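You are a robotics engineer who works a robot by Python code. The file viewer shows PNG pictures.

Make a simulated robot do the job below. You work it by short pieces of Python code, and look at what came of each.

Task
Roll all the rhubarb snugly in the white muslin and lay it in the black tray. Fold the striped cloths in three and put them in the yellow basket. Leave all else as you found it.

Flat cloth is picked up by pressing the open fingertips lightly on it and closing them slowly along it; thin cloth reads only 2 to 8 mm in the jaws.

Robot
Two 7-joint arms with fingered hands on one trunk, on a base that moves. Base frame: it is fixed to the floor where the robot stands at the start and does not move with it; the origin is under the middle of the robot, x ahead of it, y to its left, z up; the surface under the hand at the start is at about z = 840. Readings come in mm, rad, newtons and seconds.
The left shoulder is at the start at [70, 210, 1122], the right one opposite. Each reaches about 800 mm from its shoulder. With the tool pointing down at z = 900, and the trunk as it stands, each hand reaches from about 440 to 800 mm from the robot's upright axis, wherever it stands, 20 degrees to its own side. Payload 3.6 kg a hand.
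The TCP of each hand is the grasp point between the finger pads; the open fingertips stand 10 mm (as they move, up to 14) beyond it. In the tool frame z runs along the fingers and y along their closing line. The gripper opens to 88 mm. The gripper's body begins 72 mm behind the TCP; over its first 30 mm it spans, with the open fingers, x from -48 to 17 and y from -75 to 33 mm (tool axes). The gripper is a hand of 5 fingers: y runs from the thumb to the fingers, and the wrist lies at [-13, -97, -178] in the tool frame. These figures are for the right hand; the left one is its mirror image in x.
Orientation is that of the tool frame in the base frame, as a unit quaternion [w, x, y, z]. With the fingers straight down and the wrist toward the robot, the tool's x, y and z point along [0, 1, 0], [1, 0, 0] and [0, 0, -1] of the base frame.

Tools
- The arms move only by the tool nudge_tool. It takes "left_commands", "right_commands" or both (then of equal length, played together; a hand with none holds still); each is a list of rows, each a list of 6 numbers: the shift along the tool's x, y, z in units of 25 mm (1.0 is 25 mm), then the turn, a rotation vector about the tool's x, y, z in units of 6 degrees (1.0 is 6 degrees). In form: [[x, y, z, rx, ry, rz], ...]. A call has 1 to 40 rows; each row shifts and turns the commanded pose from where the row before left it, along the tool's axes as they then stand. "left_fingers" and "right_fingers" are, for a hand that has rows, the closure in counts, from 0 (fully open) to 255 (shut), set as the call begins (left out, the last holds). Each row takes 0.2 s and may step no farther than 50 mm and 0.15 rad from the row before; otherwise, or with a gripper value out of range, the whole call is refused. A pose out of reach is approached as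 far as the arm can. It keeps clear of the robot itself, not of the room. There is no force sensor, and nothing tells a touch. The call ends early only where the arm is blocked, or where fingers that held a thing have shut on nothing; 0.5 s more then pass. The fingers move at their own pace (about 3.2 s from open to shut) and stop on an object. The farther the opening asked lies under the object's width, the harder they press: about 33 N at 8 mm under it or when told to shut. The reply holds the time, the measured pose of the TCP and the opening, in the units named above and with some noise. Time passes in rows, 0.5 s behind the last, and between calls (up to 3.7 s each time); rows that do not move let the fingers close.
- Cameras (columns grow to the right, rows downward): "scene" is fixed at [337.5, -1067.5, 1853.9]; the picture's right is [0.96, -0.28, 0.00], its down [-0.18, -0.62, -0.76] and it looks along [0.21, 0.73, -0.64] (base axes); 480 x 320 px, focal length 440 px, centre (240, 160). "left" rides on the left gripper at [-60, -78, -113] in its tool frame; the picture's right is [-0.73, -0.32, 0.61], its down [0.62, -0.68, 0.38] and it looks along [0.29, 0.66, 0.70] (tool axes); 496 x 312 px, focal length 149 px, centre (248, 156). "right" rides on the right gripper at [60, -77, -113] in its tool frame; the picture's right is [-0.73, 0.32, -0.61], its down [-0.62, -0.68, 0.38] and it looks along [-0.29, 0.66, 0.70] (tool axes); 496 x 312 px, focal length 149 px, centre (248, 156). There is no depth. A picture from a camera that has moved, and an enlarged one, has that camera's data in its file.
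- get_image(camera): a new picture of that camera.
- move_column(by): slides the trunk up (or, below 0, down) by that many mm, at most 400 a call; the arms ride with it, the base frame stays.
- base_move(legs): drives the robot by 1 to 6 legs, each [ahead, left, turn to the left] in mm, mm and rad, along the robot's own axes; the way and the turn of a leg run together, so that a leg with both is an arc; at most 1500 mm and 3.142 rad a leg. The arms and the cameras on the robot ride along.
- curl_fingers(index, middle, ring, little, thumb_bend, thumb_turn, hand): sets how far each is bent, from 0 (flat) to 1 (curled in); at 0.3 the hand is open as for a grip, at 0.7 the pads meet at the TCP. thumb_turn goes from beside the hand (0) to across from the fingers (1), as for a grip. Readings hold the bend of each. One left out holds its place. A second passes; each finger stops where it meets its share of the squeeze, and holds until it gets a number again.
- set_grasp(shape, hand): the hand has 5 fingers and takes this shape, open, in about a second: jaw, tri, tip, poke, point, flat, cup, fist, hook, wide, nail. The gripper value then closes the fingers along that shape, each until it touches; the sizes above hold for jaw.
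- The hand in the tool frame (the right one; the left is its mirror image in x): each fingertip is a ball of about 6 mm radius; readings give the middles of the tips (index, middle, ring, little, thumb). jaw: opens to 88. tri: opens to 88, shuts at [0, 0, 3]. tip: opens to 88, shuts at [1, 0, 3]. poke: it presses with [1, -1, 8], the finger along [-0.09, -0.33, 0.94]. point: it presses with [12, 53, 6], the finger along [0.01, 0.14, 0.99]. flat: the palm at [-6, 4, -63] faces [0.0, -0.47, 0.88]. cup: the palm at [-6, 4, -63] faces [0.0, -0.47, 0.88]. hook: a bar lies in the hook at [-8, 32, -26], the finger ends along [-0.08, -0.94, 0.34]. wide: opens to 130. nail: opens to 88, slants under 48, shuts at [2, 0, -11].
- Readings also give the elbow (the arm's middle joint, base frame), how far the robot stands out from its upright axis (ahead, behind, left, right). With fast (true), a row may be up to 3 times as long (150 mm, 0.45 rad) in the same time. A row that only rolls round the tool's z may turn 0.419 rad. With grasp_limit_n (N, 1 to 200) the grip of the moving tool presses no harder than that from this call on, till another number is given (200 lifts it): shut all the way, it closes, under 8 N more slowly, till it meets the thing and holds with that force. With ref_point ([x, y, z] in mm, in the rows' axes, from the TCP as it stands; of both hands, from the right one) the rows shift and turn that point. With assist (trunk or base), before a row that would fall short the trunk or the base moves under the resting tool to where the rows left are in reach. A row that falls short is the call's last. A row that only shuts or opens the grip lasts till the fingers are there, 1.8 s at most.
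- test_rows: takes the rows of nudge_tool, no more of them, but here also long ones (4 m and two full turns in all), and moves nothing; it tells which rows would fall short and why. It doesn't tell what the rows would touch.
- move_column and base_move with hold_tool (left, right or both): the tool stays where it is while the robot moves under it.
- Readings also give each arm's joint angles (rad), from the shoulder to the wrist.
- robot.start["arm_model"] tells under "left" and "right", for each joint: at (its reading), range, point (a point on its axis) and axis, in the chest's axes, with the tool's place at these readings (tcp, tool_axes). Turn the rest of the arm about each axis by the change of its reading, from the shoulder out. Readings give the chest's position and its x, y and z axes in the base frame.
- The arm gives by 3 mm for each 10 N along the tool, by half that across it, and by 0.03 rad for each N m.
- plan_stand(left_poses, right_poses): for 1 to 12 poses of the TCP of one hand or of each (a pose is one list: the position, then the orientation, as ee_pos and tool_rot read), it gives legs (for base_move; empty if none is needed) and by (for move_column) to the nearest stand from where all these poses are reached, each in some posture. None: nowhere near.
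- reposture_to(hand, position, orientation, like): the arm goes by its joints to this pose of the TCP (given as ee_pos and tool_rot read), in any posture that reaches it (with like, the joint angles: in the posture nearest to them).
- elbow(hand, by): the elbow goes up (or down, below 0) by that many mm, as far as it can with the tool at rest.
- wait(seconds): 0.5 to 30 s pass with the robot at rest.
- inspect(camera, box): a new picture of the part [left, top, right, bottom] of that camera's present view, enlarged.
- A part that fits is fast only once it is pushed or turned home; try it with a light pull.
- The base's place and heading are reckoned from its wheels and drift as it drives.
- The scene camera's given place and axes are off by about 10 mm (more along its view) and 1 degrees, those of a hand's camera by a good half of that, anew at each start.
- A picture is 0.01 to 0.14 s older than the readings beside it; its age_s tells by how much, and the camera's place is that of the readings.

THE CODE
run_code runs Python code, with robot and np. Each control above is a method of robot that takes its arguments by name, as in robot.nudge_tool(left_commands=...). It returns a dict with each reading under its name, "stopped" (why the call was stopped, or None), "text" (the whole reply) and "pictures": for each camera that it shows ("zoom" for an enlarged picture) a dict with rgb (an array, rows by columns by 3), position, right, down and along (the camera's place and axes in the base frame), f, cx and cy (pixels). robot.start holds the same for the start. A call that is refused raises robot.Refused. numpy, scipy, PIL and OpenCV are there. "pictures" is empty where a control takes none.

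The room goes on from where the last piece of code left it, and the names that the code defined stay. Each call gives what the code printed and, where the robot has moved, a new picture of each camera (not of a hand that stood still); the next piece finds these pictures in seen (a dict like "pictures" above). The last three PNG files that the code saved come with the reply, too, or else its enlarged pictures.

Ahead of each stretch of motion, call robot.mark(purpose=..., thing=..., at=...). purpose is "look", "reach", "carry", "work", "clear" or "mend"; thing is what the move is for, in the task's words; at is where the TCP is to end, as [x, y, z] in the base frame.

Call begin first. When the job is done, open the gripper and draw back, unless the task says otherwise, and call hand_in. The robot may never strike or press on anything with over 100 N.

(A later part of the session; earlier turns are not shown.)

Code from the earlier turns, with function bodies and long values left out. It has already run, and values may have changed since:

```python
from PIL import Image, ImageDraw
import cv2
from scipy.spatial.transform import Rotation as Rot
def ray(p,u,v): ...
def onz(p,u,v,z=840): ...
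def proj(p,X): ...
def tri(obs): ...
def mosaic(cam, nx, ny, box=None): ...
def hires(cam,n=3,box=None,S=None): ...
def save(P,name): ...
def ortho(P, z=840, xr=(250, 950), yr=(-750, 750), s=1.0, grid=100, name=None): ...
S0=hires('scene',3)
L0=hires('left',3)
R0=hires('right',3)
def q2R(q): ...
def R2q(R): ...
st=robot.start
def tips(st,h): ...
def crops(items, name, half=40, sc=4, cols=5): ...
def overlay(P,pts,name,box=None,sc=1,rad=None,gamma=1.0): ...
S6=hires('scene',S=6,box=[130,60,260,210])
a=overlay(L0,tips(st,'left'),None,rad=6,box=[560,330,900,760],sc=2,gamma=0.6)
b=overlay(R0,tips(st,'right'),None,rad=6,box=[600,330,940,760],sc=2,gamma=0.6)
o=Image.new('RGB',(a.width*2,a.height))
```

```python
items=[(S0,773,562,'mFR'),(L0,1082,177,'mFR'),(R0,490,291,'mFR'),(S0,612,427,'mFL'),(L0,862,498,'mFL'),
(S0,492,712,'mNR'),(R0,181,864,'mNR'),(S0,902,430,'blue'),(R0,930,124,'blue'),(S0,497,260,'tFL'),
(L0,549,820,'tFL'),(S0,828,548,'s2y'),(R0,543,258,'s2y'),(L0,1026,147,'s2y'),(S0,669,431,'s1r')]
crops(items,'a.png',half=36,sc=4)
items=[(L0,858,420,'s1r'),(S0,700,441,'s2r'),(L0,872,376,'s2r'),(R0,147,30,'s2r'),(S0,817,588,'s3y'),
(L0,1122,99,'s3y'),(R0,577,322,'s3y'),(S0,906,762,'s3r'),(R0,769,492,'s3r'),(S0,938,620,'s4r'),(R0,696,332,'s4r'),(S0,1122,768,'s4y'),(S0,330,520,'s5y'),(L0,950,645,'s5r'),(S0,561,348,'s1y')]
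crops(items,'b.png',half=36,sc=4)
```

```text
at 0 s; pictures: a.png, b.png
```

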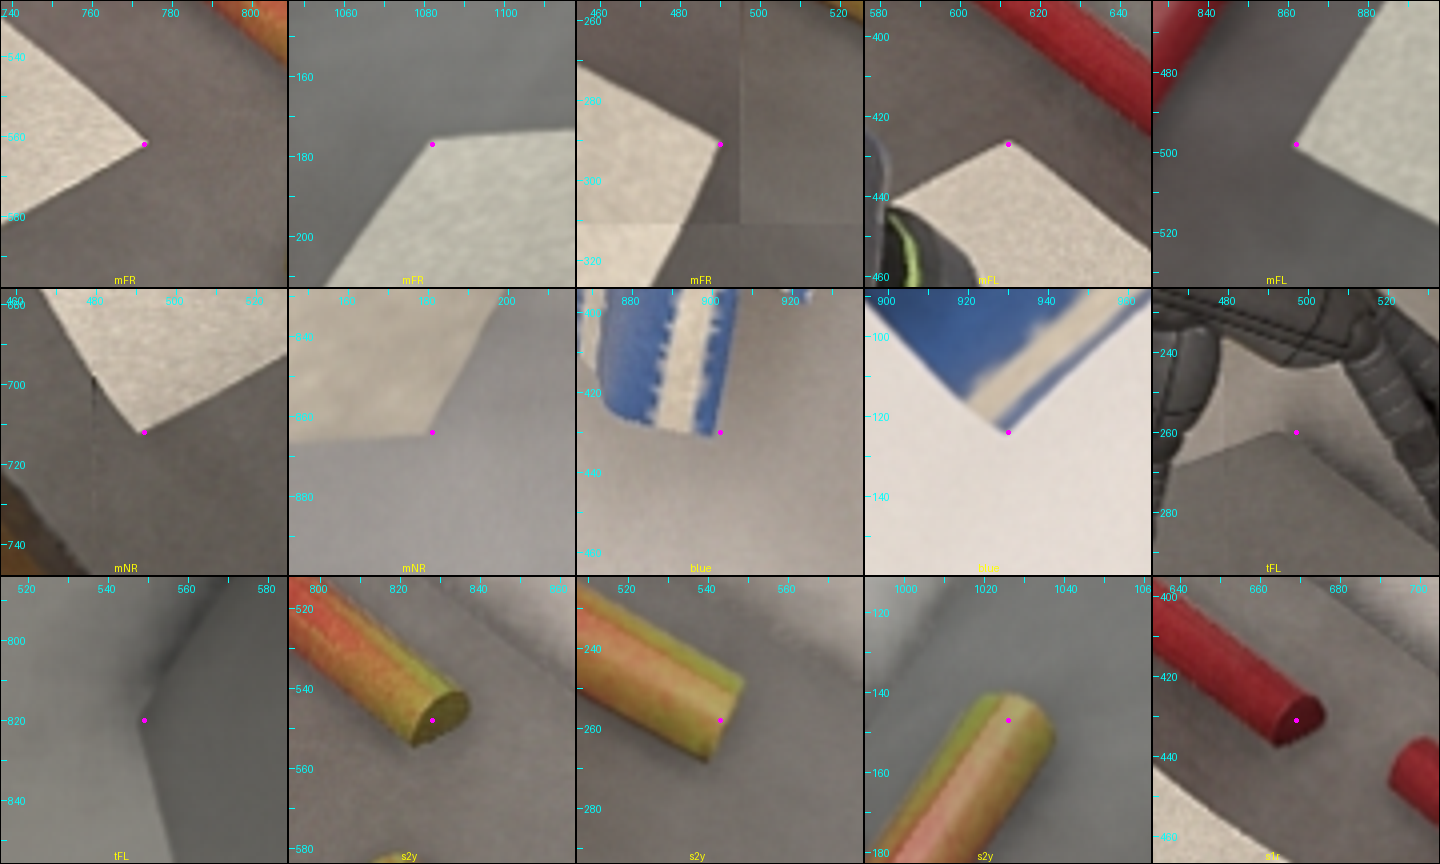

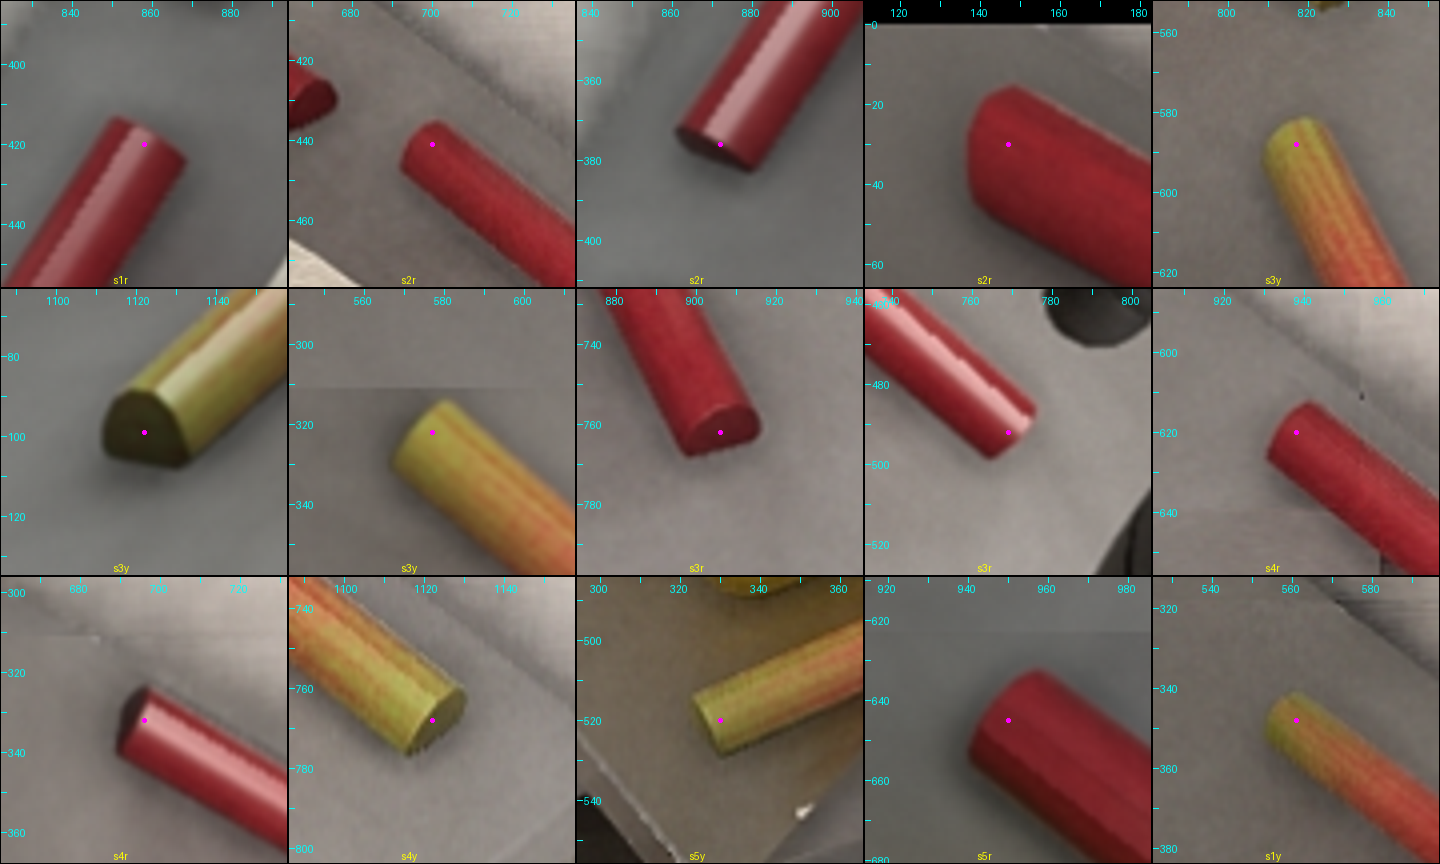

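```python
from scipy.optimize import least_squares
S0['cam']='scene';S6['cam']='scene';L0['cam']='left';R0['cam']='right'
def corr(P,c):
    A=np.stack([P['right'],P['down'],P['along']],1).astype(float)
    U,_,Vt=np.linalg.svd(A); A=U@Vt
    B=A@Rot.from_rotvec(c[3:6]).as_matrix()
    Q=dict(P); Q['position']=np.array(P['position'])+A@c[:3]; Q['right'],Q['down'],Q['along']=B[:,0],B[:,1],B[:,2]
    return Q
OBS={ # name: (height over table or None, [(P,u,v)], sigma px)
 'mFR':(1.5,[(S0,773.8,562),(L0,1080.5,176.2),(R0,490.3,290.5)],0.8),
 'mFL':(1.5,[(S0,612,426.3),(L0,861,498.7)],0.8),
 'mNR':(1.5,[(S0,491,712.3),(R0,179.5,864.3)],0.8),
 'blue':(None,[(S0,900.8,431.2),(R0,929,124.5)],0.8),
 'tFL':(0,[(S0,494,259.5),(L0,547,819)],1.5),
 's2y':(8,[(S0,830,547.5),(R0,542,258),(L0,1026,149)],1.5),
 's1r':(8,[(S0,669.5,431.5),(L0,859,419)],1.5),
 's2r':(8,[(S0,699.5,442),(L0,871,377),(R0,148,33)],2),
 's3y':(8,[(S0,817,588),(L0,1121.5,99),(R0,574.5,322)],1.5),
 's3r':(8,[(S0,906,762),(R0,770,492)],1.5),
 's4r':(8,[(S0,937,620),(R0,694,332)],1.5),
}
tl,tr=tips(st,'left'),tips(st,'right')
KNOWN=[(S6,151/1.2,276/1.2,tl[4],3),(S6,358/1.2,248/1.2,tl[0],3),(S6,463/1.2,959/1.2,tr[4],3),(S6,747/1.2,936/1.2,tr[2],4),
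 (L0,722,432.5,tl[0],4),(L0,696,455.5,tl[1],4),(L0,825,705,tl[4],6),(R0,767.5,434,tr[0],4),(R0,792,457,tr[1],4),(R0,821,475,tr[2],4),(R0,667.5,704,tr[4],6)]
CAL={'scene':np.zeros(6),'left':np.zeros(6),'right':np.zeros(6)}; ZT=840.
def bundle(verbose=True):
    global ZT
    names=list(OBS)
    X0=[tri(OBS[n][1])[0] for n in names]
    x0=np.concatenate([CAL['scene'],CAL['left'],CAL['right'],[ZT]]+X0)
    def res(x):
        c={'scene':x[0:6],'left':x[6:12],'right':x[12:18]}; zt=x[18]; r=[]
        cache={}
        def C(P):
            if id(P) not in cache: cache[id(P)]=corr(P,c[P['cam']])
            return cache[id(P)]
        for i,n in enumerate(names):
            X=x[19+3*i:22+3*i]; h,ob,s=OBS[n]
            for P,u,v in ob: r+=list((proj(C(P),X)-[u,v])/s)
            if h is not None: r.append((X[2]-zt-h)/1.0)
        for P,u,v,X,s in KNOWN: r+=list((proj(C(P),X)-[u,v])/s)
        r+=list(c['scene']/[10,10,20,.017,.017,.017])+list(c['left']/[4,4,6,.01,.01,.01])+list(c['right']/[4,4,6,.01,.01,.01])+[(zt-840)/ZSIG]
        return np.array(r)
    s=least_squares(res,x0,x_scale='jac')
    x=s.x; CAL['scene'],CAL['left'],CAL['right']=x[0:6],x[6:12],x[12:18]; ZT=x[18]
    cov=np.linalg.inv(s.jac.T@s.jac)
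    if verbose:
        print('cost',s.cost,len(s.fun),'ZT',ZT,'+-',cov[18,18]**.5)
        for k in CAL: print(k,CAL[k][:3].round(1),np.degrees(CAL[k][3:]).round(2))
        for i,n in enumerate(names): print(n,x[19+3*i:22+3*i].round(1),np.sqrt(np.diag(cov)[19+3*i:22+3*i]).round(1))
        print(s.fun.round(1))
    return {n:x[19+3*i:22+3*i] for i,n in enumerate(names)}
ZSIG=10
np.set_printoptions(suppress=True,linewidth=160)
PTS=bundle()
```

```text
cost 8.808782644445206 103 ZT 839.9645464564123 +- 2.095236712001982
scene [ 5.3  1.2 -4. ] [0.73 0.26 0.79]
left [-1.5  4.9  7. ] [-0.47 -0.01  0.63]
right [0.9 2.3 3.1] [-0.52 -0.18  0.03]
mFR [711.1 -47.7 841.2] [1.9 1.4 2.2]
mFL [595.8 253.5 841.6] [1.7 1.6 2.2]
mNR [ 370.4 -171.1  841.3] [1.5 1.2 2.2]
blue [ 770.  -212.4 1131.7] [2.1 1.1 1.4]
tFL [521.5 720.1 840. ] [2.8 5.9 2.3]
s2y [774.9 -50.6 847.9] [2.4 1.7 2.3]
s1r [659.7 212.6 847.9] [2.2 1.9 2.3]
s2r [688.6 180.6 848. ] [2.1 2.3 2.2]
s3y [ 739.6 -108.7  848. ] [2.3 1.6 2.3]
s3r [ 738.  -357.1  848. ] [2.5 2.3 2.2]
s4r [ 844.6 -193.4  848.3] [3.1 2.1 2.3]
[ 0.5 -0.3  0.4 -0.  -0.3 -0.2 -0.3  0.3 -0.1  0.1  0.2  0.1  0.3 -0.2 -0.   0.1 -0.2  0.   0.2  0.  -0.1 -0.1  0.3 -0.2 -0.1 -0.  -1.  -0.   0.8  0.1 -0.3
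  0.2 -0.  -0.4  0.1 -0.2 -0.3 -0.1 -0.7  0.1 -0.3  0.   0.2  0.   0.   0.1  0.1 -0.  -0.  -0.1  0.   0.1 -0.   0.1 -0.  -0.1  0.   0.4  0.2 -0.6  0.2  0.3
 -0.5 -0.7  0.2  0.1 -0.  -0.3 -0.3  0.6 -0.2  0.6  0.3  0.5 -0.2 -0.8  0.   0.8 -0.1  0.4 -0.   0.2  0.2 -1.   0.5  0.1 -0.2  0.7  0.3  0.8 -0.4  1.2  1.2
 -0.8 -0.   1.1  0.2  0.6  0.5 -0.9 -0.3  0.  -0. ]
at 0 s; pictures: none, as the robot has not moved
```

```python
def C(P): return corr(P,CAL[P['cam']])
Sc,Lc,Rc=C(S0),C(L0),C(R0)
a1=onz(Sc,494,259.5); a2=onz(Sc,1170,778); 
print('far edge',a1,a2,np.degrees(np.arctan2(a2[0]-a1[0],a1[1]-a2[1])))
b1=onz(Rc,340,935);b2=onz(Rc,898,850); b3=onz(Sc,180,376); b4=onz(Sc,640,950)
print(b1,b2,b3,b4,np.degrees(np.arctan2(b2[0]-b3[0],b3[1]-b2[1])))
TH=np.arctan2(a2[0]-a1[0],a1[1]-a2[1])
RT=Rot.from_euler('z',TH).as_matrix()   # table axes in the base frame
def toT(X): return np.asarray(X,float)@RT
def toB(X): return np.asarray(X,float)@RT.T
def inT(P):
    Q=dict(P)
    for k in ['position','right','down','along']: Q[k]=toT(P[k])
    return Q
St,Lt,Rt=inT(Sc),inT(Lc),inT(Rc)
for n,X in [('a1',a1),('a2',a2),('b1',b1),('b2',b2),('b3',b3),('b4',b4)]+list(PTS.items()): print(n,toT(X).round(0))
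for n,P,u,v in [('s1y',St,561,348),('s4y',St,1123,768),('s5y',St,327,521),('s5r',Lt,949,647)]: print(n,onz(P,u,v,848).round(0))
print('tray',tri([(St,664,632),(Rt,484,480)]),tri([(St,543,697),(Rt,362,768)]))
print('bask',tri([(St,498,372),(Lt,848,676)]))
ortho(St,name='os.png',xr=(200,850),yr=(-850,600),s=1.05)
```

```text
far edge [522.07725175 721.45272565 840.        ] [ 972.22689758 -443.43166014  840.        ] 21.128171881545974
[ 365.59443426 -242.3030878   840.        ] [ 511.84856525 -621.24766655  840.        ] [ 66.06696142 541.70423682 840.        ] [ 447.77266082 -467.74106412  840.        ] 20.97277924895394
a1 [747. 485. 840.]
a2 [ 747. -764.  840.]
b1 [ 254. -358.  840.]
b2 [ 254. -764.  840.]
b3 [257. 481. 840.]
b4 [ 249. -598.  840.]
mFR [ 646. -301.  841.]
mFL [647.  22. 842.]
mNR [ 284. -293.  841.]
blue [ 642. -476. 1132.]
tFL [746. 484. 840.]
s2y [ 705. -326.  848.]
s1r [692. -39. 848.]
s2r [707. -80. 848.]
s3y [ 651. -368.  848.]
s3r [ 560. -599.  848.]
s4r [ 718. -485.  848.]
s1y [689. 205. 848.]
s4y [ 716. -732.  848.]
s5y [280.  72. 848.]
s5r [526.  75. 848.]
tray (array([ 464.12393021, -343.97367506,  882.24009394]), [1.9, 1.9]) (array([ 319.54326383, -340.05618435,  880.53503847]), [0.2, 0.2])
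bask (array([544.19237562, 117.26672997, 917.70115741]), [1.6, 1.6])
at 0 s; pictures: os.png
```

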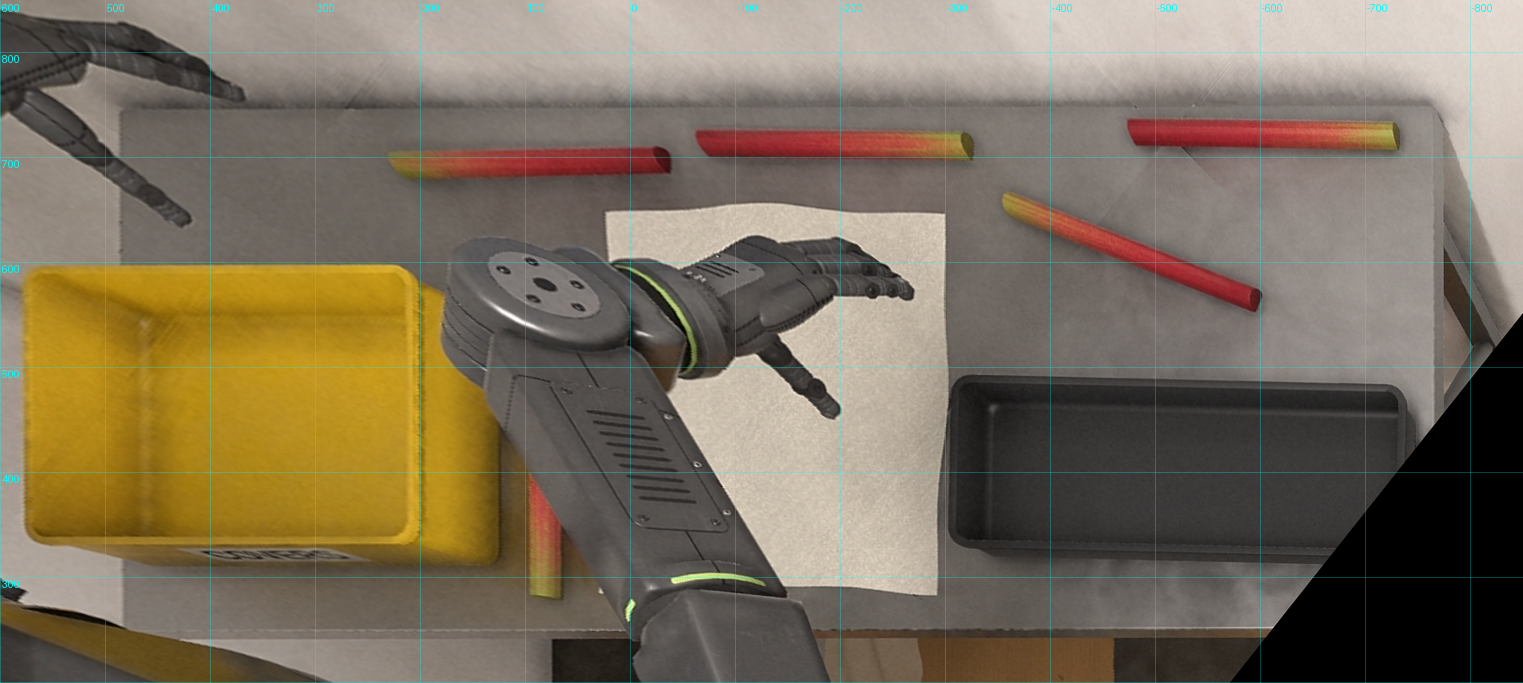

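```python
def onx(p,u,v,x):
    o,d=ray(p,u,v); return o+d*(x-o[0])/d[0]
def ony(p,u,v,y):
    o,d=ray(p,u,v); return o+d*(y-o[1])/d[1]
pl=onx(St,1062,215,748); print('plate',pl)
print('rail end',ony(St,968,248,pl[1]), ony(St,970,255,pl[1]))
def front(P,x,yr,zr,s=1.0,name=None,grid=50):
    zs=np.arange(zr[1],zr[0],-1/s); ys=np.arange(yr[1],yr[0],-1/s)
    Y,Z=np.meshgrid(ys,zs); pts=np.stack([np.full_like(Y,x),Y,Z],-1)
    uv=proj(P,pts).astype(np.float32)-0.5; w=(pts-P['position'])@P['along']
    im=cv2.remap(P['rgb'],uv[...,0],uv[...,1],cv2.INTER_CUBIC); im[w<=0]=0
    I=Image.fromarray(im); D=ImageDraw.Draw(I,'RGBA')
    for z in range(int(np.ceil(zr[0]/grid)*grid),int(zr[1])+1,grid):
        r=(zr[1]-z)*s; D.line([(0,r),(I.width,r)],fill=(0,255,255,70)); D.text((2,r+1),str(z),fill=(0,0,0,255))
    for y in range(int(np.ceil(yr[0]/grid)*grid),int(yr[1])+1,grid):
        c=(yr[1]-y)*s; D.line([(c,0),(c,I.height)],fill=(0,255,255,70)); D.text((c+2,2),str(y),fill=(0,0,0,255))
    if name: I.save(name)
    return I
front(St,640,(-650,450),(1050,1450),1.35,'a.png')
front(Lt,640,(-650,450),(1050,1450),1.35,'b.png')
Z=hires('scene',S=6,box=[130,0,370,150]); Z['cam']='scene'; save(Z,'c.png'); SR6=Z
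```

```text
plate [ 748.         -530.98256577 1336.10707148]
rail end [ 636.348505   -530.98256577 1345.22302641] [ 639.75925603 -530.98256577 1337.85535556]
at 0 s; pictures: a.png, b.png, c.png
```

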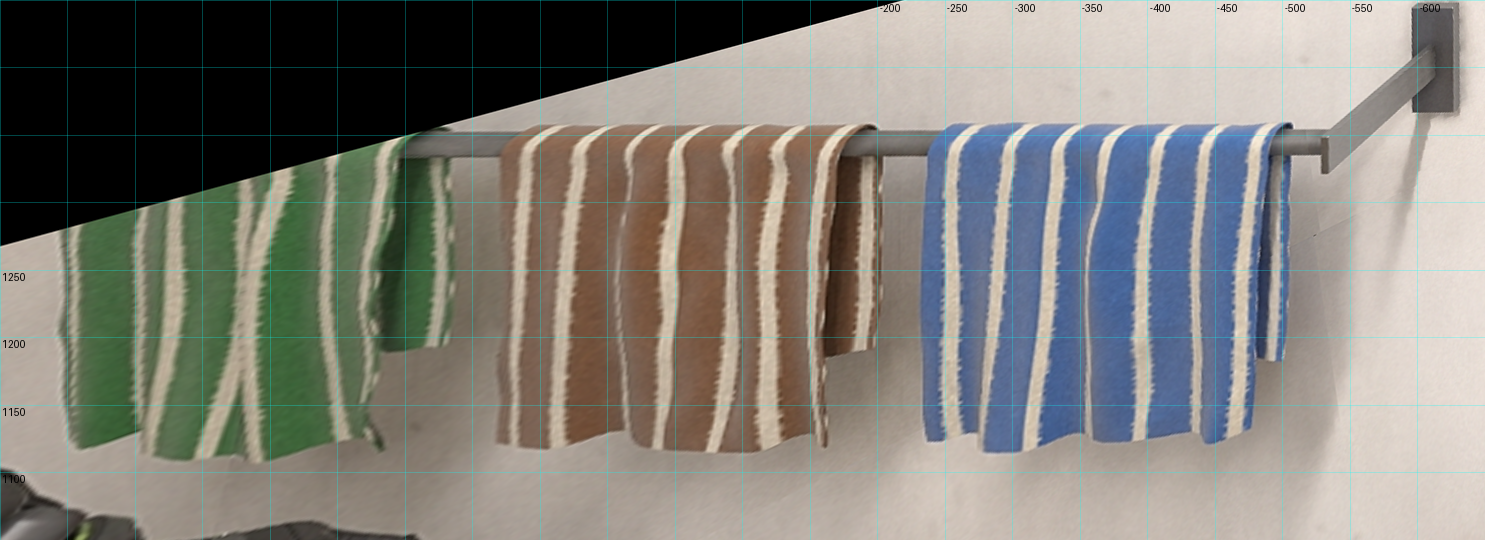

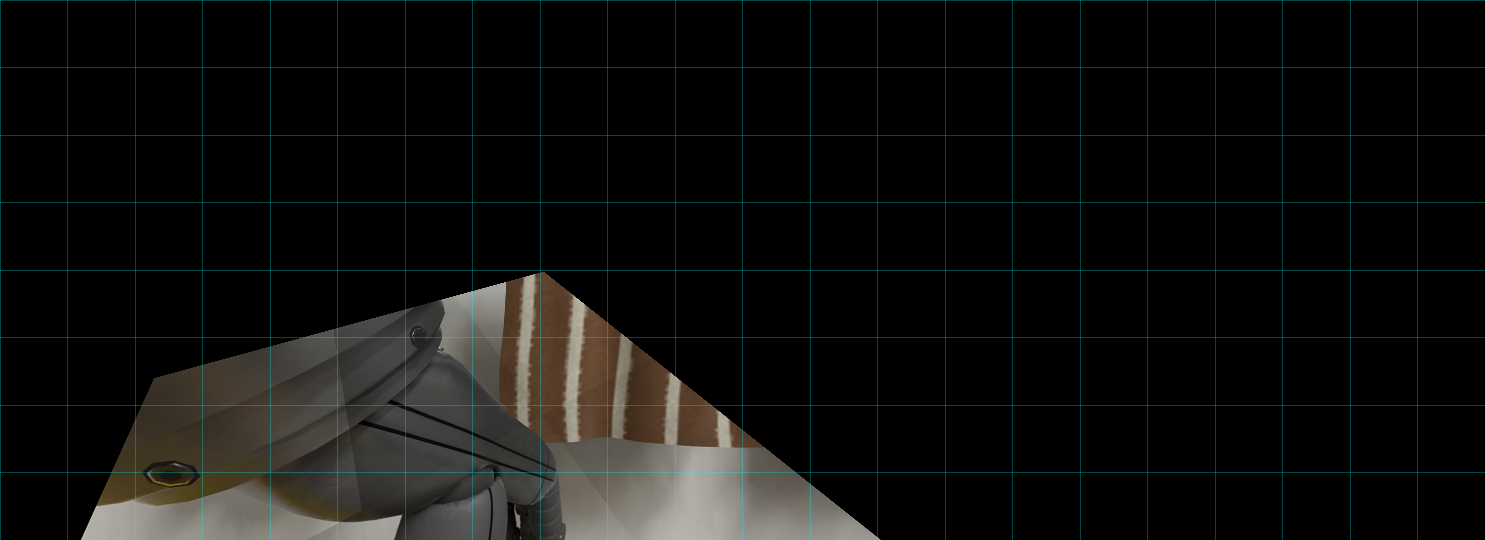

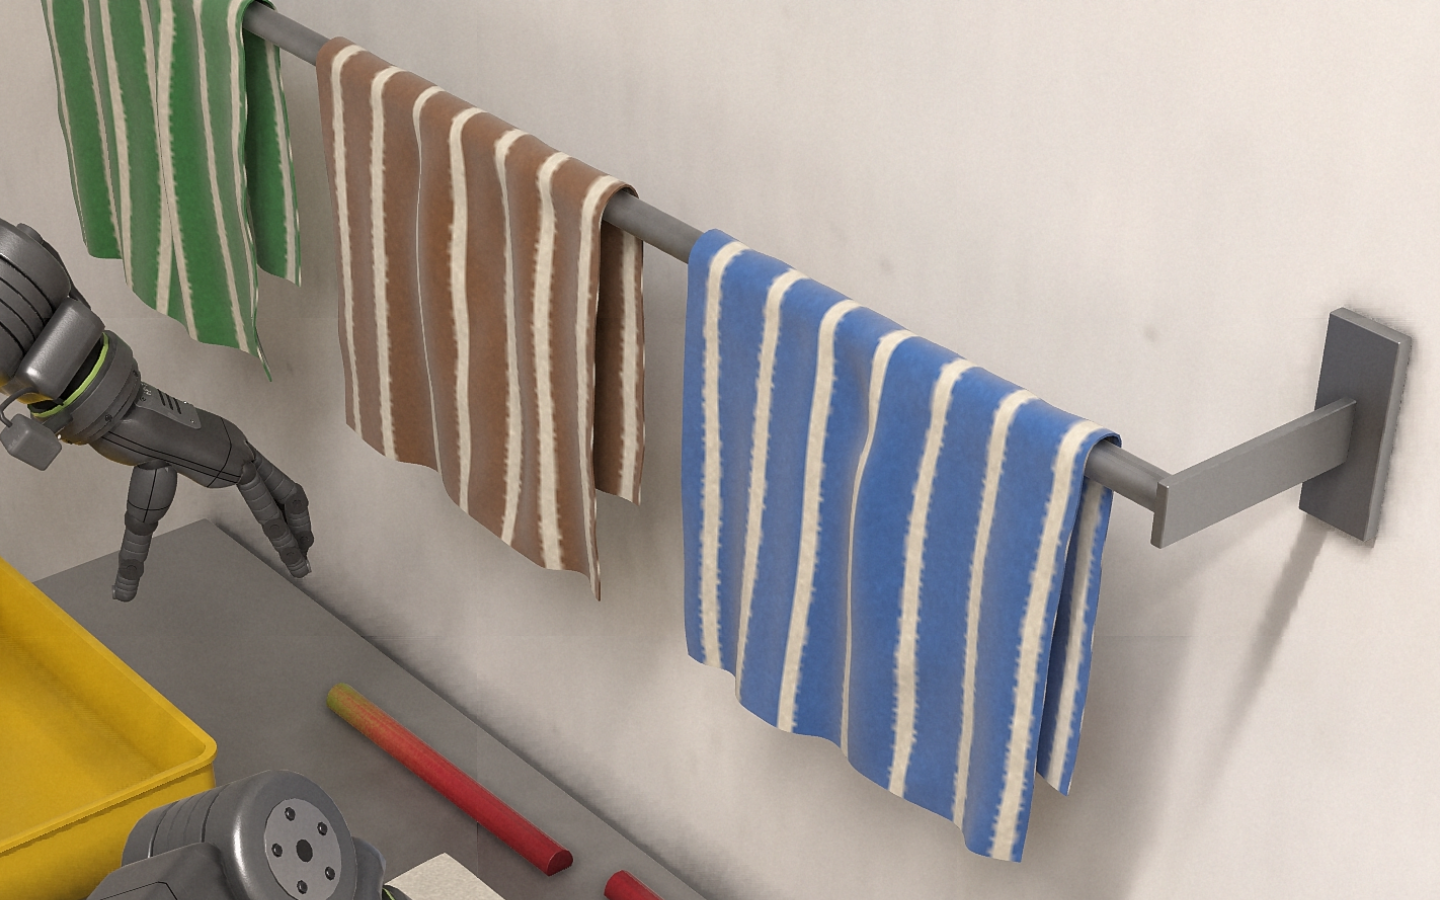

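```python
AM=robot.start['arm_model']
def rotm(a,t):
    x,y,z=a; c,s=np.cos(t),np.sin(t); K=np.array([[0,-z,y],[z,0,-x],[-y,x,0]])
    return np.eye(3)+s*K+(1-c)*K@K
MOD={}
for h in AM:
    m=AM[h]; ax=np.array(m['axis']); ax/=np.linalg.norm(ax,axis=1)[:,None]
    A=np.array(m['tool_axes']).T; U,_,Vt=np.linalg.svd(A)
    MOD[h]=dict(q0=np.array(m['at']),lim=np.array(m['range']),p=np.array(m['point']),a=ax,tcp=np.array(m['tcp']),R=U@Vt)
def fk(h,q):
    m=MOD[h]; R=np.eye(3); t=np.zeros(3); ps=[];axs=[]
    for i in range(7):
        ps.append(R@m['p'][i]+t); axs.append(R@m['a'][i])
        Ri=rotm(m['a'][i],q[i]-m['q0'][i]); ti=m['p'][i]-Ri@m['p'][i]
        t=R@ti+t; R=R@Ri
    return R@m['tcp']+t,R@m['R'],np.array(ps),np.array(axs)
def ik(h,p,R,q,it=40,margin=0.04,center=0.15):
    m=MOD[h]; q=np.array(q,float); lo,hi=m['lim'][:,0]+margin,m['lim'][:,1]-margin
    mid=(lo+hi)/2; half=(hi-lo)/2
    for k in range(it):
        pp,RR,ps,axs=fk(h,q)
        e=np.concatenate([(p-pp)/300,Rot.from_matrix(R@RR.T).as_rotvec()])
        if np.linalg.norm(e)<1e-3 and k>3: break
        J=np.concatenate([np.cross(axs,pp-ps).T/300,axs.T])
        w=np.ones(7)
        g=-center*((q-mid)/half)**5
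        for _ in range(2):
            Jw=J*w; Ji=(Jw.T)@np.linalg.inv(Jw@J.T+1e-4*np.eye(6))
            dq=Ji@e+((np.eye(7)-Ji@J)@(g*w) if k<it-8 else 0)
            bad=((q+dq<lo)|(q+dq>hi))&((q<=lo+1e-6)|(q>=hi-1e-6))
            if not bad.any(): break
            w[bad]=1e-4
        n=np.abs(dq).max()
        if n>0.3: dq*=0.3/n
        q=np.clip(q+dq,lo,hi)
    pp,RR,ps,axs=fk(h,q)
    return q,np.linalg.norm(p-pp),np.linalg.norm(Rot.from_matrix(R@RR.T).as_rotvec())
RD=np.array([[0,1,0],[1,0,0],[0,0,-1.]]).T
def ori(pitch=0,yaw=0,roll=0):
    # pitch>0: fingers point forward; yaw>0: turned to the left about the vertical; roll>0: fingers lean toward +y (left)
    return Rot.from_euler('z',yaw,degrees=True).as_matrix()@Rot.from_euler('x',roll,degrees=True).as_matrix()@Rot.from_euler('y',-pitch,degrees=True).as_matrix()@RD
print(ori(30)[:,2],ori(0,0,20)[:,2])
import time
t0=time.time()
def reach(h,p,R,cz=1125,seeds=None):
    pc=np.array(p,float)-[5,0,cz]
    q,e,a=ik(h,pc,R,MOD[h]['q0'])
    return q,e,a
for cz in [1125,1225]:
  for h,y in [('left',100),('right',-100)]:
    print('chest',cz,h)
    for pit in [-60,-45,-30,-15,0,20,40,60,80]:
        s=''
        for x in range(300,951,50):
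            q,e,a=reach(h,[x,y,860],ori(pit),cz)
            s+=' %3d'%x if e<2 and a<0.02 else '   .'
        print('%4d'%pit,s)
print(time.time()-t0)
```

```text
[ 0.5        0.        -0.8660254] [ 0.          0.34202014 -0.93969262]
chest 1125 left
 -60    .   .   .   .   .   .   .   .   .   .   .   .   .   .
 -45    .   .   .   .   .   .   .   .   .   .   .   .   .   .
 -30    .   .   .   .   .   .   .   .   .   .   .   .   .   .
 -15    .   .   .   .   .   .   .   .   .   .   .   .   .   .
   0    .   .   .   .   .   .   .   .   .   .   .   .   .   .
  20    .   .   .   .   .   .   .   .   .   .   .   .   .   .
  40    .   .   .   .   .   .   .   .   .   .   .   .   .   .
  60  300   .   .   .   .   .   .   .   .   .   .   .   .   .
  80  300 350   .   .   .   .   .   .   .   .   .   .   .   .
chest 1125 right
 -60  300 350 400 450 500   .   .   .   .   .   .   .   .   .
 -45  300 350 400 450 500 550   .   .   .   .   .   .   .   .
 -30  300 350 400 450 500 550 600 650   .   .   .   .   .   .
 -15    . 350 400 450 500 550 600 650 700   .   .   .   .   .
   0    .   . 400 450 500 550 600 650 700 750   .   .   .   .
  20    .   .   .   . 500 550 600 650 700 750 800   .   .   .
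  40    .   .   .   .   .   .   .   .   .   .   .   .   .   .
  60    .   .   .   .   .   .   .   .   .   .   .   .   .   .
  80    .   .   .   .   .   .   .   .   .   .   .   .   .   .
chest 1225 left
 -60    .   .   .   .   .   .   .   .   .   .   .   .   .   .
 -45    .   .   .   .   .   .   .   .   .   .   .   .   .   .
 -30    .   .   .   .   .   .   .   .   .   .   .   .   .   .
 -15    .   .   .   .   .   .   .   .   .   .   .   .   .   .
   0    .   .   .   .   .   .   .   .   .   .   .   .   .   .
  20    .   .   .   .   .   .   .   .   .   .   .   .   .   .
  40    .   .   .   .   .   .   .   .   .   .   .   .   .   .
  60  300   .   .   .   .   .   .   .   .   .   .   .   .   .
  80  300   .   .   .   .   .   .   .   .   .   .   .   .   .
chest 1225 right
 -60  300 350 400 450 500   .   .   .   .   .   .   .   .   .
 -45  300 350 400 450 500 550   .   .   .   .   .   .   .   .
 -30  300 350 400 450 500 550 600   .   .   .   .   .   .   .
 -15  300 350 400 450 500 550 600 650   .   .   .   .   .   .
   0    . 350 400 450 500 550 600 650 700   .   .   .   .   .
  20    .   .   .   .   .   .   .   . 700 750   .   .   .   .
  40    .   .   .   .   .   .   .   .   .   .   .   .   .   .
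  60    .   .   .   .   .   .   .   .   .   .   .   .   .   .
  80    .   .   .   .   .   .   .   .   .   .   .   .   .   .
3.774052858352661
at 0 s; pictures: none, as the robot has not moved
```

```python
rng=np.random.default_rng(0)
def sols(h,p,R,cz=1125,n=60,cx=5):
    out=[]; lim=MOD[h]['lim']
    for k in range(n):
        q,e,a=ik(h,np.array(p,float)-[cx,0,cz],R,rng.uniform(lim[:,0],lim[:,1]),it=80)
        if e<1 and a<0.01 and not any(np.abs(q-o).max()<0.5 for o in out): out.append(q)
    return out
for h,y in [('left',100),('right',-100)]:
    for x,pit in [(550,0),(550,45),(550,-30),(800,30)]:
        print(h,x,pit)
        for q in sols(h,[x,y,860],ori(pit)):
            print('   ',q.round(2),'elbow',(fk(h,q)[2][3]+[5,0,1125]).round(0))
for h in MOD: print(h,fk(h,np.zeros(7))[2].round(0),fk(h,np.zeros(7))[3].round(2),fk(h,np.zeros(7))[0].round(0))
```

```text
left 550 0
    [ 1.31  0.65 -1.53  1.86 -2.41  1.32 -1.84] elbow [ 324.  375. 1057.]
    [ 1.91  0.46 -2.29  1.86 -2.2   0.9  -1.42] elbow [ 344.  331. 1200.]
    [ 1.86  0.5  -2.22  1.86  0.93 -0.95  1.68] elbow [ 343.  340. 1186.]
    [ 1.27  0.65 -1.47  1.86  0.71 -1.35  1.27] elbow [ 322.  374. 1046.]
left 550 45
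    [-0.07 -0.22 -0.19  2.03 -0.39 -0.57  0.12] elbow [ 80. 140. 822.]
    [ 0.68  0.67 -1.26  2.03 -0.57 -1.25  1.49] elbow [239. 381. 927.]
    [ 0.07  0.18 -0.47  2.03  2.52  0.79 -2.4 ] elbow [118. 253. 820.]
    [ 0.87  0.7  -1.49  2.03  2.63  1.33 -1.51] elbow [266. 388. 961.]
    [ 0.1   0.23 -0.52  2.03 -0.63 -0.83  0.81] elbow [126. 268. 823.]
left 550 -30
    [ 1.67  0.43 -1.93  1.38  1.62 -1.21  0.94] elbow [ 360.  316. 1140.]
    [ 1.56  0.46 -1.76  1.38 -1.64  1.31 -2.2 ] elbow [ 358.  322. 1115.]
left 800 30
    [ 1.37  0.12 -1.84  0.62 -2.77  0.48 -1.64] elbow [ 371.  222. 1055.]
    [ 1.54 -0.36  2.5   0.62  0.39 -0.12 -2.8 ] elbow [ 362.  120. 1090.]
    [ 1.54 -0.36  2.51  0.62 -2.74  0.12  0.31] elbow [ 363.  121. 1090.]
    [ 1.16  0.1  -1.11  0.62  0.08 -0.53  1.04] elbow [ 358.  217. 1011.]
    [ 0.99 -0.14 -0.14  0.62 -0.34 -0.49  0.41] elbow [340. 167. 980.]
    [ 0.99 -0.14 -0.13  0.62  2.8   0.49 -2.73] elbow [340. 167. 980.]
    [ 1.42  0.11 -1.99  0.62  0.43 -0.46  1.6 ] elbow [ 373.  219. 1064.]
right 550 0
    [ 1.43  0.66 -1.67  1.86  0.77 -1.25  1.37] elbow [ 327. -373. 1084.]
    [ 1.83  0.54 -2.18  1.86  0.91 -0.97  1.65] elbow [ 341. -344. 1178.]
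    [ 1.63  0.62 -1.92  1.86 -2.29  1.12 -1.64] elbow [ 335. -364. 1130.]
right 550 45
    [-0.08 -0.34 -0.1   2.03 -0.24 -0.53 -0.12] elbow [  76. -104.  832.]
    [ 0.32  0.51 -0.83  2.03  2.51  1.04 -1.97] elbow [ 178. -339.  865.]
    [ 0.98  0.71 -1.61  2.03 -0.49 -1.36  1.72] elbow [ 278. -387.  983.]
    [ 0.88  0.71 -1.49  2.03  2.63  1.32 -1.5 ] elbow [ 265. -387.  965.]
    [ 0.08  0.21 -0.49  2.03 -0.61 -0.8   0.78] elbow [ 121. -260.  823.]
right 550 -30
    [ 1.85  0.35 -2.25  1.38 -1.26  1.   -2.25] elbow [ 359. -290. 1188.]
    [ 1.64  0.45 -1.88  1.38  1.59 -1.24  0.94] elbow [ 358. -317. 1134.]
    [ 1.53  0.47 -1.71  1.38 -1.67  1.34 -2.21] elbow [ 356. -322. 1108.]
right 800 30
    [ 1.01 -0.3   0.42  0.63 -0.53 -0.41  0.02] elbow [ 336. -129.  988.]
    [ 1.01 -0.04 -0.43  0.63 -0.2  -0.51  0.6 ] elbow [ 344. -184.  983.]
    [ 1.44  0.11 -2.07  0.63  0.45 -0.45  1.66] elbow [ 374. -215. 1070.]
    [ 1.46  0.1  -2.14  0.63 -2.66  0.43 -1.43] elbow [ 374. -213. 1074.]
    [ 0.98 -0.13 -0.14  0.63  2.82  0.49 -2.74] elbow [ 339. -165.  979.]
    [ 1.54 -0.36  2.48  0.63  0.28 -0.12 -2.68] elbow [ 362. -116. 1090.]
    [ 1.55 -0.35  2.53  0.63 -2.79  0.13  0.35] elbow [ 363. -118. 1092.]
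    [ 1.15  0.11 -1.1   0.63  0.08 -0.53  1.04] elbow [ 357. -216. 1011.]
left [[  65.  145.   -4.]
 [  65.  213.   -4.]
 [  65.  212.  -96.]
 [  95.  212. -310.]
 [  67.  212. -404.]
 [  68.  211. -602.]
 [  68.  211. -657.]] [[ 0. -1.  0.]
 [ 1.  0.  0.]
 [-0.  0.  1.]
 [ 0. -1.  0.]
 [-0.  0.  1.]
 [ 0. -1.  0.]
 [-0.  0.  1.]] [  39.  198. -802.]
right [[  65. -140.   -3.]
 [  65. -208.   -3.]
 [  65. -208.  -95.]
 [  95. -209. -309.]
 [  67. -209. -403.]
 [  67. -209. -601.]
 [  68. -209. -656.]] [[ 0. -1.  0.]
 [-1. -0. -0.]
 [ 0. -0. -1.]
 [ 0. -1.  0.]
 [ 0. -0. -1.]
 [ 0. -1.  0.]
 [ 0. -0. -1.]] [  39. -197. -801.]
at 0 s; pictures: none, as the robot has not moved
```

```python
for (u,v) in [(965,167),(1187,207),(955,612)]:
    for x in (750,760,770):
        X=onx(St,u,v,x); print((u,v),x,X.round(0),proj(Rt,X).round(0),proj(Lt,X).round(0))
print('room corner', onx(St,340,200,757), onx(St,305,30,757))
QB=np.array([1.8,0.55,-2.15,1.86,0.9,-1.0,1.65])
def chk(h,p,R,stand,cz=1125,q=QB,pr=True,lab=''):
    pc=np.array(p,float)-[stand[0]+5,stand[1],cz]
    q,e,a=ik(h,pc,R,q,it=60)
    ps=fk(h,q)[2]+[stand[0]+5,stand[1],cz]
    if pr: print(lab,h,np.round(p),'err %.0f %.2f'%(e,a),q.round(2),'elbow',ps[3].round(0))
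    return q,e,a
for stand in [(10,-220),(30,-220)]:
    print(stand)
    chk('left',[690,83,851],ori(3),stand,lab='s1'); chk('left',[706,-203,851],ori(3),stand,lab='s2')
    chk('right',[605,-484,851],ori(0,-21.5),stand,lab='s3'); chk('right',[717,-608,851],ori(5),stand,lab='s4')
    chk('right',[403,73,851],ori(5,90),stand,lab='s5')
    for h in ['left','right']:
        chk(h,[423,-137,851],ori(0),stand,lab='put'); chk(h,[450,-137,860],ori(-22),stand,lab='put')
```

```text
(965, 167) 750 [ 750. -421. 1336.] [1363. -785.] [  665. -2210.]
(965, 167) 760 [ 760. -412. 1330.] [1308. -768.] [  646. -1889.]
(965, 167) 770 [ 770. -403. 1323.] [1257. -753.] [  631. -1632.]
(1187, 207) 750 [ 750. -639. 1387.] [1576. -228.] [ 1381. -6302.]
(1187, 207) 760 [ 760. -633. 1381.] [1537. -226.] [ 1226. -5043.]
(1187, 207) 770 [ 770. -627. 1375.] [1500. -225.] [ 1118. -4173.]
(955, 612) 750 [ 750. -481.  838.] [688. 316.] [1071.   27.]
(955, 612) 760 [ 760. -473.  825.] [678. 314.] [1057.   50.]
(955, 612) 770 [ 770. -465.  813.] [668. 311.] [1044.   71.]
room corner [ 757.         1103.34987167  687.23116357] [ 757.         1099.85719651 1013.00487911]
(10, -220)
s1 left [690  83 851] err 0 0.00 [ 1.66  0.74 -2.09  1.22  1.31 -0.58  0.76] elbow [ 325.  180. 1130.]
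s2 left [ 706 -203  851] err 0 0.00 [ 1.56  0.09 -1.97  0.94  1.14 -0.85  1.16] elbow [ 388.   -7. 1109.]
s3 right [ 605 -484  851] err 0 0.00 [ 1.74  0.82 -2.11  1.69  0.93 -1.01  1.55] elbow [ 307. -635. 1147.]
s4 right [ 717 -608  851] err 0 0.00 [ 1.56  0.73 -2.01  0.85  1.78 -0.5   0.14] elbow [ 326. -613. 1108.]
s5 right [403  73 851] err 0 0.00 [ 1.71 -0.36 -2.1   1.22 -0.98  0.36  2.84] elbow [ 357. -296. 1147.]
put left [ 423 -137  851] err 0 0.00 [ 1.77  0.57 -2.14  2.34  0.71 -1.33  2.  ] elbow [ 350.  137. 1159.]
put left [ 450 -137  860] err 0 0.00 [ 1.82  0.55 -2.07  2.01  1.34 -1.12  1.51] elbow [ 349.  133. 1178.]
put right [ 423 -137  851] err 0 0.00 [ 1.77 -0.01 -2.04  1.95  0.97 -1.35  2.14] elbow [ 383. -400. 1170.]
put right [ 450 -137  860] err 0 0.00 [ 1.74  0.06 -1.95  1.65  1.44 -1.19  1.63] elbow [ 385. -420. 1165.]
(30, -220)
s1 left [690  83 851] err 0 0.00 [ 1.68  0.8  -2.09  1.34  1.2  -0.6   0.86] elbow [ 332.  196. 1133.]
s2 left [ 706 -203  851] err 0 0.00 [ 1.6   0.14 -2.    1.09  1.09 -0.88  1.28] elbow [ 408.    9. 1119.]
s3 right [ 605 -484  851] err 0 0.00 [ 1.75  0.86 -2.13  1.78  0.89 -1.04  1.59] elbow [ 317. -645. 1149.]
s4 right [ 717 -608  851] err 0 0.00 [ 1.64  0.8  -2.12  1.02  1.68 -0.45  0.3 ] elbow [ 332. -631. 1124.]
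s5 right [403  73 851] err 3 0.00 [ 1.75 -0.36 -2.12  1.3  -1.06  0.31  2.96] elbow [ 376. -296. 1157.]
put left [ 423 -137  851] err 0 0.00 [ 1.77  0.55 -2.16  2.4   0.7  -1.37  2.06] elbow [ 372.  132. 1162.]
put left [ 450 -137  860] err 0 0.00 [ 1.83  0.57 -2.08  2.08  1.31 -1.14  1.57] elbow [ 366.  137. 1179.]
put right [ 423 -137  851] err 0 0.00 [ 1.81 -0.05 -2.07  2.01  1.   -1.35  2.23] elbow [ 399. -387. 1184.]
put right [ 450 -137  860] err 0 0.00 [ 1.75  0.07 -1.95  1.72  1.42 -1.2   1.7 ] elbow [ 405. -421. 1167.]
at 0 s; pictures: none, as the robot has not moved
```

```python
def simjoint(h,q0,q1,stand,cz=1125,n=10):
    for s in np.linspace(0,1,n+1):
        q=q0+(q1-q0)*s; p,R,ps,_=fk(h,q); o=np.array([stand[0]+5,stand[1],cz])
        f=p+R@[0,56,5]; t=p+R@[0,-56,5]
        print('%.1f'%s,'tcp',(p+o).round(0),'fing',(f+o).round(0),'thumb',(t+o).round(0),'wrist',(ps[5]+o).round(0),'elbow',(ps[3]+o).round(0))
stand=(10,-220)
for h,p,R in [('left',[600,70,990],ori(0)),('right',[580,-480,990],ori(0,-21.5))]:
    q,e,a=chk(h,p,R,stand,q=np.array([2.2,0.9,-2.2,1.9,1.3,-1.0,1.2]))
    simjoint(h,MOD[h]['q0'],q,stand)
```

```text
left [600  70 990] err 0 0.00 [ 2.06  0.99 -2.09  1.72  1.36 -0.95  0.82] elbow [ 255.  235. 1198.]
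0.0 tcp [ 478.   35. 1072.] fing [ 534.   35. 1067.] thumb [ 422.   35. 1067.] wrist [ 380.   48. 1249.] elbow [ 159.  234. 1296.]
0.1 tcp [ 480.  108. 1081.] fing [ 536.  117. 1079.] thumb [ 425.   98. 1073.] wrist [ 371.  116. 1252.] elbow [ 117.  259. 1273.]
0.2 tcp [ 476.  161. 1072.] fing [ 530.  177. 1071.] thumb [ 423.  143. 1064.] wrist [ 361.  171. 1239.] elbow [  88.  278. 1238.]
0.3 tcp [ 475.  189. 1049.] fing [ 528.  209. 1046.] thumb [ 424.  167. 1043.] wrist [ 358.  210. 1213.] elbow [  77.  291. 1197.]
0.4 tcp [ 484.  192. 1020.] fing [ 536.  212. 1014.] thumb [ 433.  169. 1016.] wrist [ 366.  228. 1181.] elbow [  83.  299. 1158.]
0.5 tcp [500. 174. 992.] fing [553. 192. 985.] thumb [449. 152. 991.] wrist [ 386.  225. 1152.] elbow [ 105.  300. 1127.]
0.6 tcp [522. 141. 973.] fing [576. 155. 964.] thumb [469. 124. 972.] wrist [ 414.  204. 1133.] elbow [ 137.  295. 1109.]
0.7 tcp [544. 105. 962.] fing [599. 113. 953.] thumb [489.  92. 962.] wrist [ 444.  172. 1125.] elbow [ 175.  286. 1108.]
0.8 tcp [564.  75. 961.] fing [619.  79. 952.] thumb [508.  67. 959.] wrist [ 470.  136. 1130.] elbow [ 211.  272. 1124.]
0.9 tcp [582.  61. 969.] fing [638.  62. 962.] thumb [526.  58. 966.] wrist [ 490.  104. 1144.] elbow [ 239.  254. 1155.]
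1.0 tcp [600.  70. 990.] fing [656.  70. 985.] thumb [544.  70. 985.] wrist [ 503.   83. 1168.] elbow [ 255.  235. 1198.]
 right [ 580 -480  990] err 0 0.00 [ 2.11  0.88 -2.14  1.84  1.22 -1.18  1.4 ] elbow [ 271. -649. 1220.]
0.0 tcp [ 521. -456. 1063.] fing [ 577. -455. 1059.] thumb [ 465. -456. 1058.] wrist [ 422. -468. 1240.] elbow [ 222. -681. 1226.]
0.1 tcp [ 508. -378. 1069.] fing [ 562. -384. 1053.] thumb [ 454. -367. 1077.] wrist [ 429. -467. 1234.] elbow [ 227. -678. 1226.]
0.2 tcp [ 508. -320. 1105.] fing [ 553. -327. 1072.] thumb [ 462. -305. 1133.] wrist [ 436. -466. 1227.] elbow [ 232. -675. 1226.]
0.3 tcp [ 527. -292. 1152.] fing [ 557. -289. 1105.] thumb [ 498. -286. 1200.] wrist [ 443. -464. 1220.] elbow [ 237. -672. 1226.]
0.4 tcp [ 563. -297. 1190.] fing [ 577. -275. 1140.] thumb [ 554. -310. 1244.] wrist [ 450. -463. 1213.] elbow [ 242. -669. 1226.]
0.5 tcp [ 607. -326. 1203.] fing [ 610. -284. 1165.] thumb [ 611. -363. 1245.] wrist [ 456. -462. 1206.] elbow [ 247. -666. 1225.]
0.6 tcp [ 642. -368. 1186.] fing [ 649. -314. 1171.] thumb [ 646. -422. 1202.] wrist [ 462. -461. 1199.] elbow [ 252. -662. 1224.]
0.7 tcp [ 660. -411. 1144.] fing [ 681. -359. 1151.] thumb [ 647. -465. 1135.] wrist [ 468. -460. 1191.] elbow [ 257. -659. 1224.]
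0.8 tcp [ 654. -446. 1090.] fing [ 695. -412. 1107.] thumb [ 619. -483. 1066.] wrist [ 474. -459. 1184.] elbow [ 262. -656. 1223.]
0.9 tcp [ 626. -469. 1035.] fing [ 680. -462. 1046.] thumb [ 574. -477. 1015.] wrist [ 480. -457. 1176.] elbow [ 266. -652. 1221.]
1.0 tcp [ 580. -480.  990.] fing [ 632. -501.  985.] thumb [ 528. -460.  985.] wrist [ 485. -456. 1168.] elbow [ 271. -649. 1220.]
at 0 s; pictures: none, as the robot has not moved
```

```python
FR={'yaw':-TH,'t':np.zeros(3)}
def Rf(): return Rot.from_euler('z',FR['yaw']).as_matrix()
def b2T(X): return np.asarray(X,float)@Rf().T+FR['t']
def T2b(X): return (np.asarray(X,float)-FR['t'])@Rf()
ST=dict(robot.start); CMD={}
def meas(h,s=None):
    s=s or ST; return b2T(s[h+'_ee_pos']),Rf()@q2R(s[h+'_tool_rot'])
def sync(hs=('left','right')):
    for h in hs: CMD[h]=(np.array(ST[h+'_ee_pos'],float),q2R(ST[h+'_tool_rot']))
def cmdT(h): return b2T(CMD[h][0]),Rf()@CMD[h][1]
sync()
def angles(R):
    M=R@RD.T; y,r,p=Rot.from_matrix(M).as_euler('ZXY',degrees=True); return np.array([-p,y,r])
def tipsT(h): return b2T(tips(ST,h))
def standT():
    x,y,a=ST['robot x, y, heading']; p=b2T([x,y,0]); return np.array([p[0],p[1],np.degrees(a+FR['yaw'])])
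def show(hs=('left','right')):
    for h in hs:
        p,R=meas(h); c,Rc_=cmdT(h)
        print(h,'T',p.round(1),'pyr',angles(R).round(1),'cmd-meas',(c-p).round(1),'%.3f'%np.linalg.norm(Rot.from_matrix(Rc_@R.T).as_rotvec()),'gap',ST[h+'_finger_gap'],'q',np.round(ST[h+'_joint angles'],2),'elb',b2T(ST[h+'_elbow']).round(0))
    print('t',ST['t'],'stand',standT().round(1),'chest z',ST['chest position'][2],'stopped',ST['stopped'])
def upd(r):
    global ST
    ST={**ST,**r}
    if r.get('stopped'): print('STOPPED',r['stopped'])
    return r
def mark(purpose,thing,at): robot.mark(purpose=purpose,thing=thing,at=[round(float(x),1) for x in T2b(at)])
def pic(cam,S=3,box=None):
    P=hires(cam,S=S,box=box); P['cam']=cam; Q=C(P)
    if cam=='scene': Q=inT(Q)
    else:
        Q['position']=b2T(Q['position'])
        for k in ['right','down','along']: Q[k]=Rf()@Q[k]
    Q['raw']=P; Q['st']=dict(ST); Q['FR']=dict(FR)
    return Q
def drive(x,y,deg=0,**kw):
    s=standT(); th=np.radians(deg-s[2]); a=np.radians(s[2])
    d=np.array([[np.cos(a),np.sin(a)],[-np.sin(a),np.cos(a)]])@[x-s[0],y-s[1]]
    if abs(th)>1e-3:
        V=np.array([[np.sin(th),-(1-np.cos(th))],[1-np.cos(th),np.sin(th)]])/th; d=np.linalg.solve(V,d)
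    r=upd(robot.base_move(legs=[[float(d[0]),float(d[1]),float(th)]],**kw)); sync(); return r
def repost(h,p,R,like):
    r=upd(robot.reposture_to(hand=h,position=[float(x) for x in T2b(p)],orientation=[float(x) for x in R2q(Rf().T@R)],like=[float(x) for x in like])); sync([h]); return r
# right hand: pose that will stand over stalk 3 after the drive
pB=np.array([575,-262,990.]); RB=ori(0,-21.5)
mark('reach','rhubarb',[585,-482,990])
r=repost('right',b2T(pB),Rf()@RB,[2.11,0.88,-2.14,1.84,1.22,-1.18,1.4])
show()
```

```text
left T [ 531.3   63.5 1072.3] pyr [ -0.1 -21.1   0.1] cmd-meas [ 0.  -0.4  0.1] 0.002 gap 87.6 q [-0.29  2.19  0.5   2.17  1.59 -0.94  1.02] elb [ 302.  367. 1296.]
right T [ 442.1 -451.7  990.3] pyr [  0.1 -42.5   0.2] cmd-meas [0. 0. 0.] 0.000 gap 87.9 q [ 2.05  0.9  -2.05  1.84  1.18 -1.23  1.39] elb [  89. -501. 1207.]
t 4.2 stand [ -0.1   0.8 -21.1] chest z 1124.3 stopped None
at 4 s; pictures: scene, right
```

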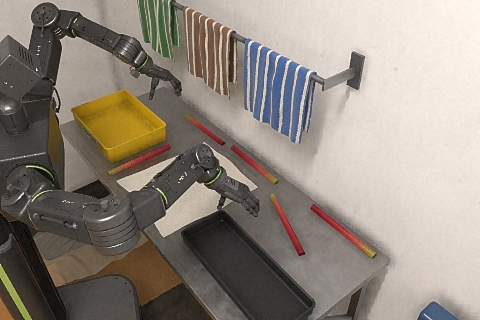

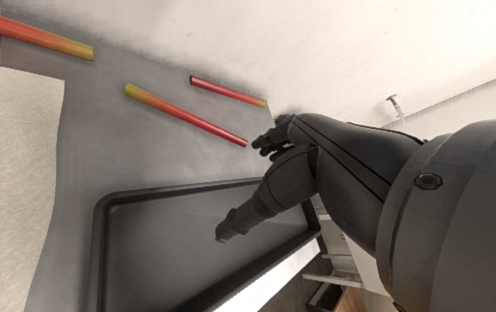

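```python
S1=pic('scene'); R1=pic('right'); save(R1,'r1.png')
mark('reach','rhubarb',[585,-482,990])
r=drive(10,-220,0)
show(); print(ST['stands out'])
S2=pic('scene'); save(S2,'s2.png')
```

```text
left T [ 482.9   28.3 1072.2] pyr [-0.1 -0.1  0.1] cmd-meas [0. 0. 0.] 0.000 gap 87.6 q [-0.3   2.2   0.5   2.16  1.59 -0.94  1.02] elb [ 163.  227. 1297.]
right T [ 584.5 -484.8  990.2] pyr [  0.2 -21.5   0. ] cmd-meas [0. 0. 0.] 0.000 gap 87.9 q [ 2.05  0.9  -2.05  1.83  1.18 -1.23  1.39] elb [ 274. -657. 1206.]
t 6.3 stand [   8.5 -221.9    0. ] chest z 1124.0 stopped None
[630.0, 270.0, 530.0, 510.0]
at 6 s; pictures: scene, right, left, r1.png, s2.png
```

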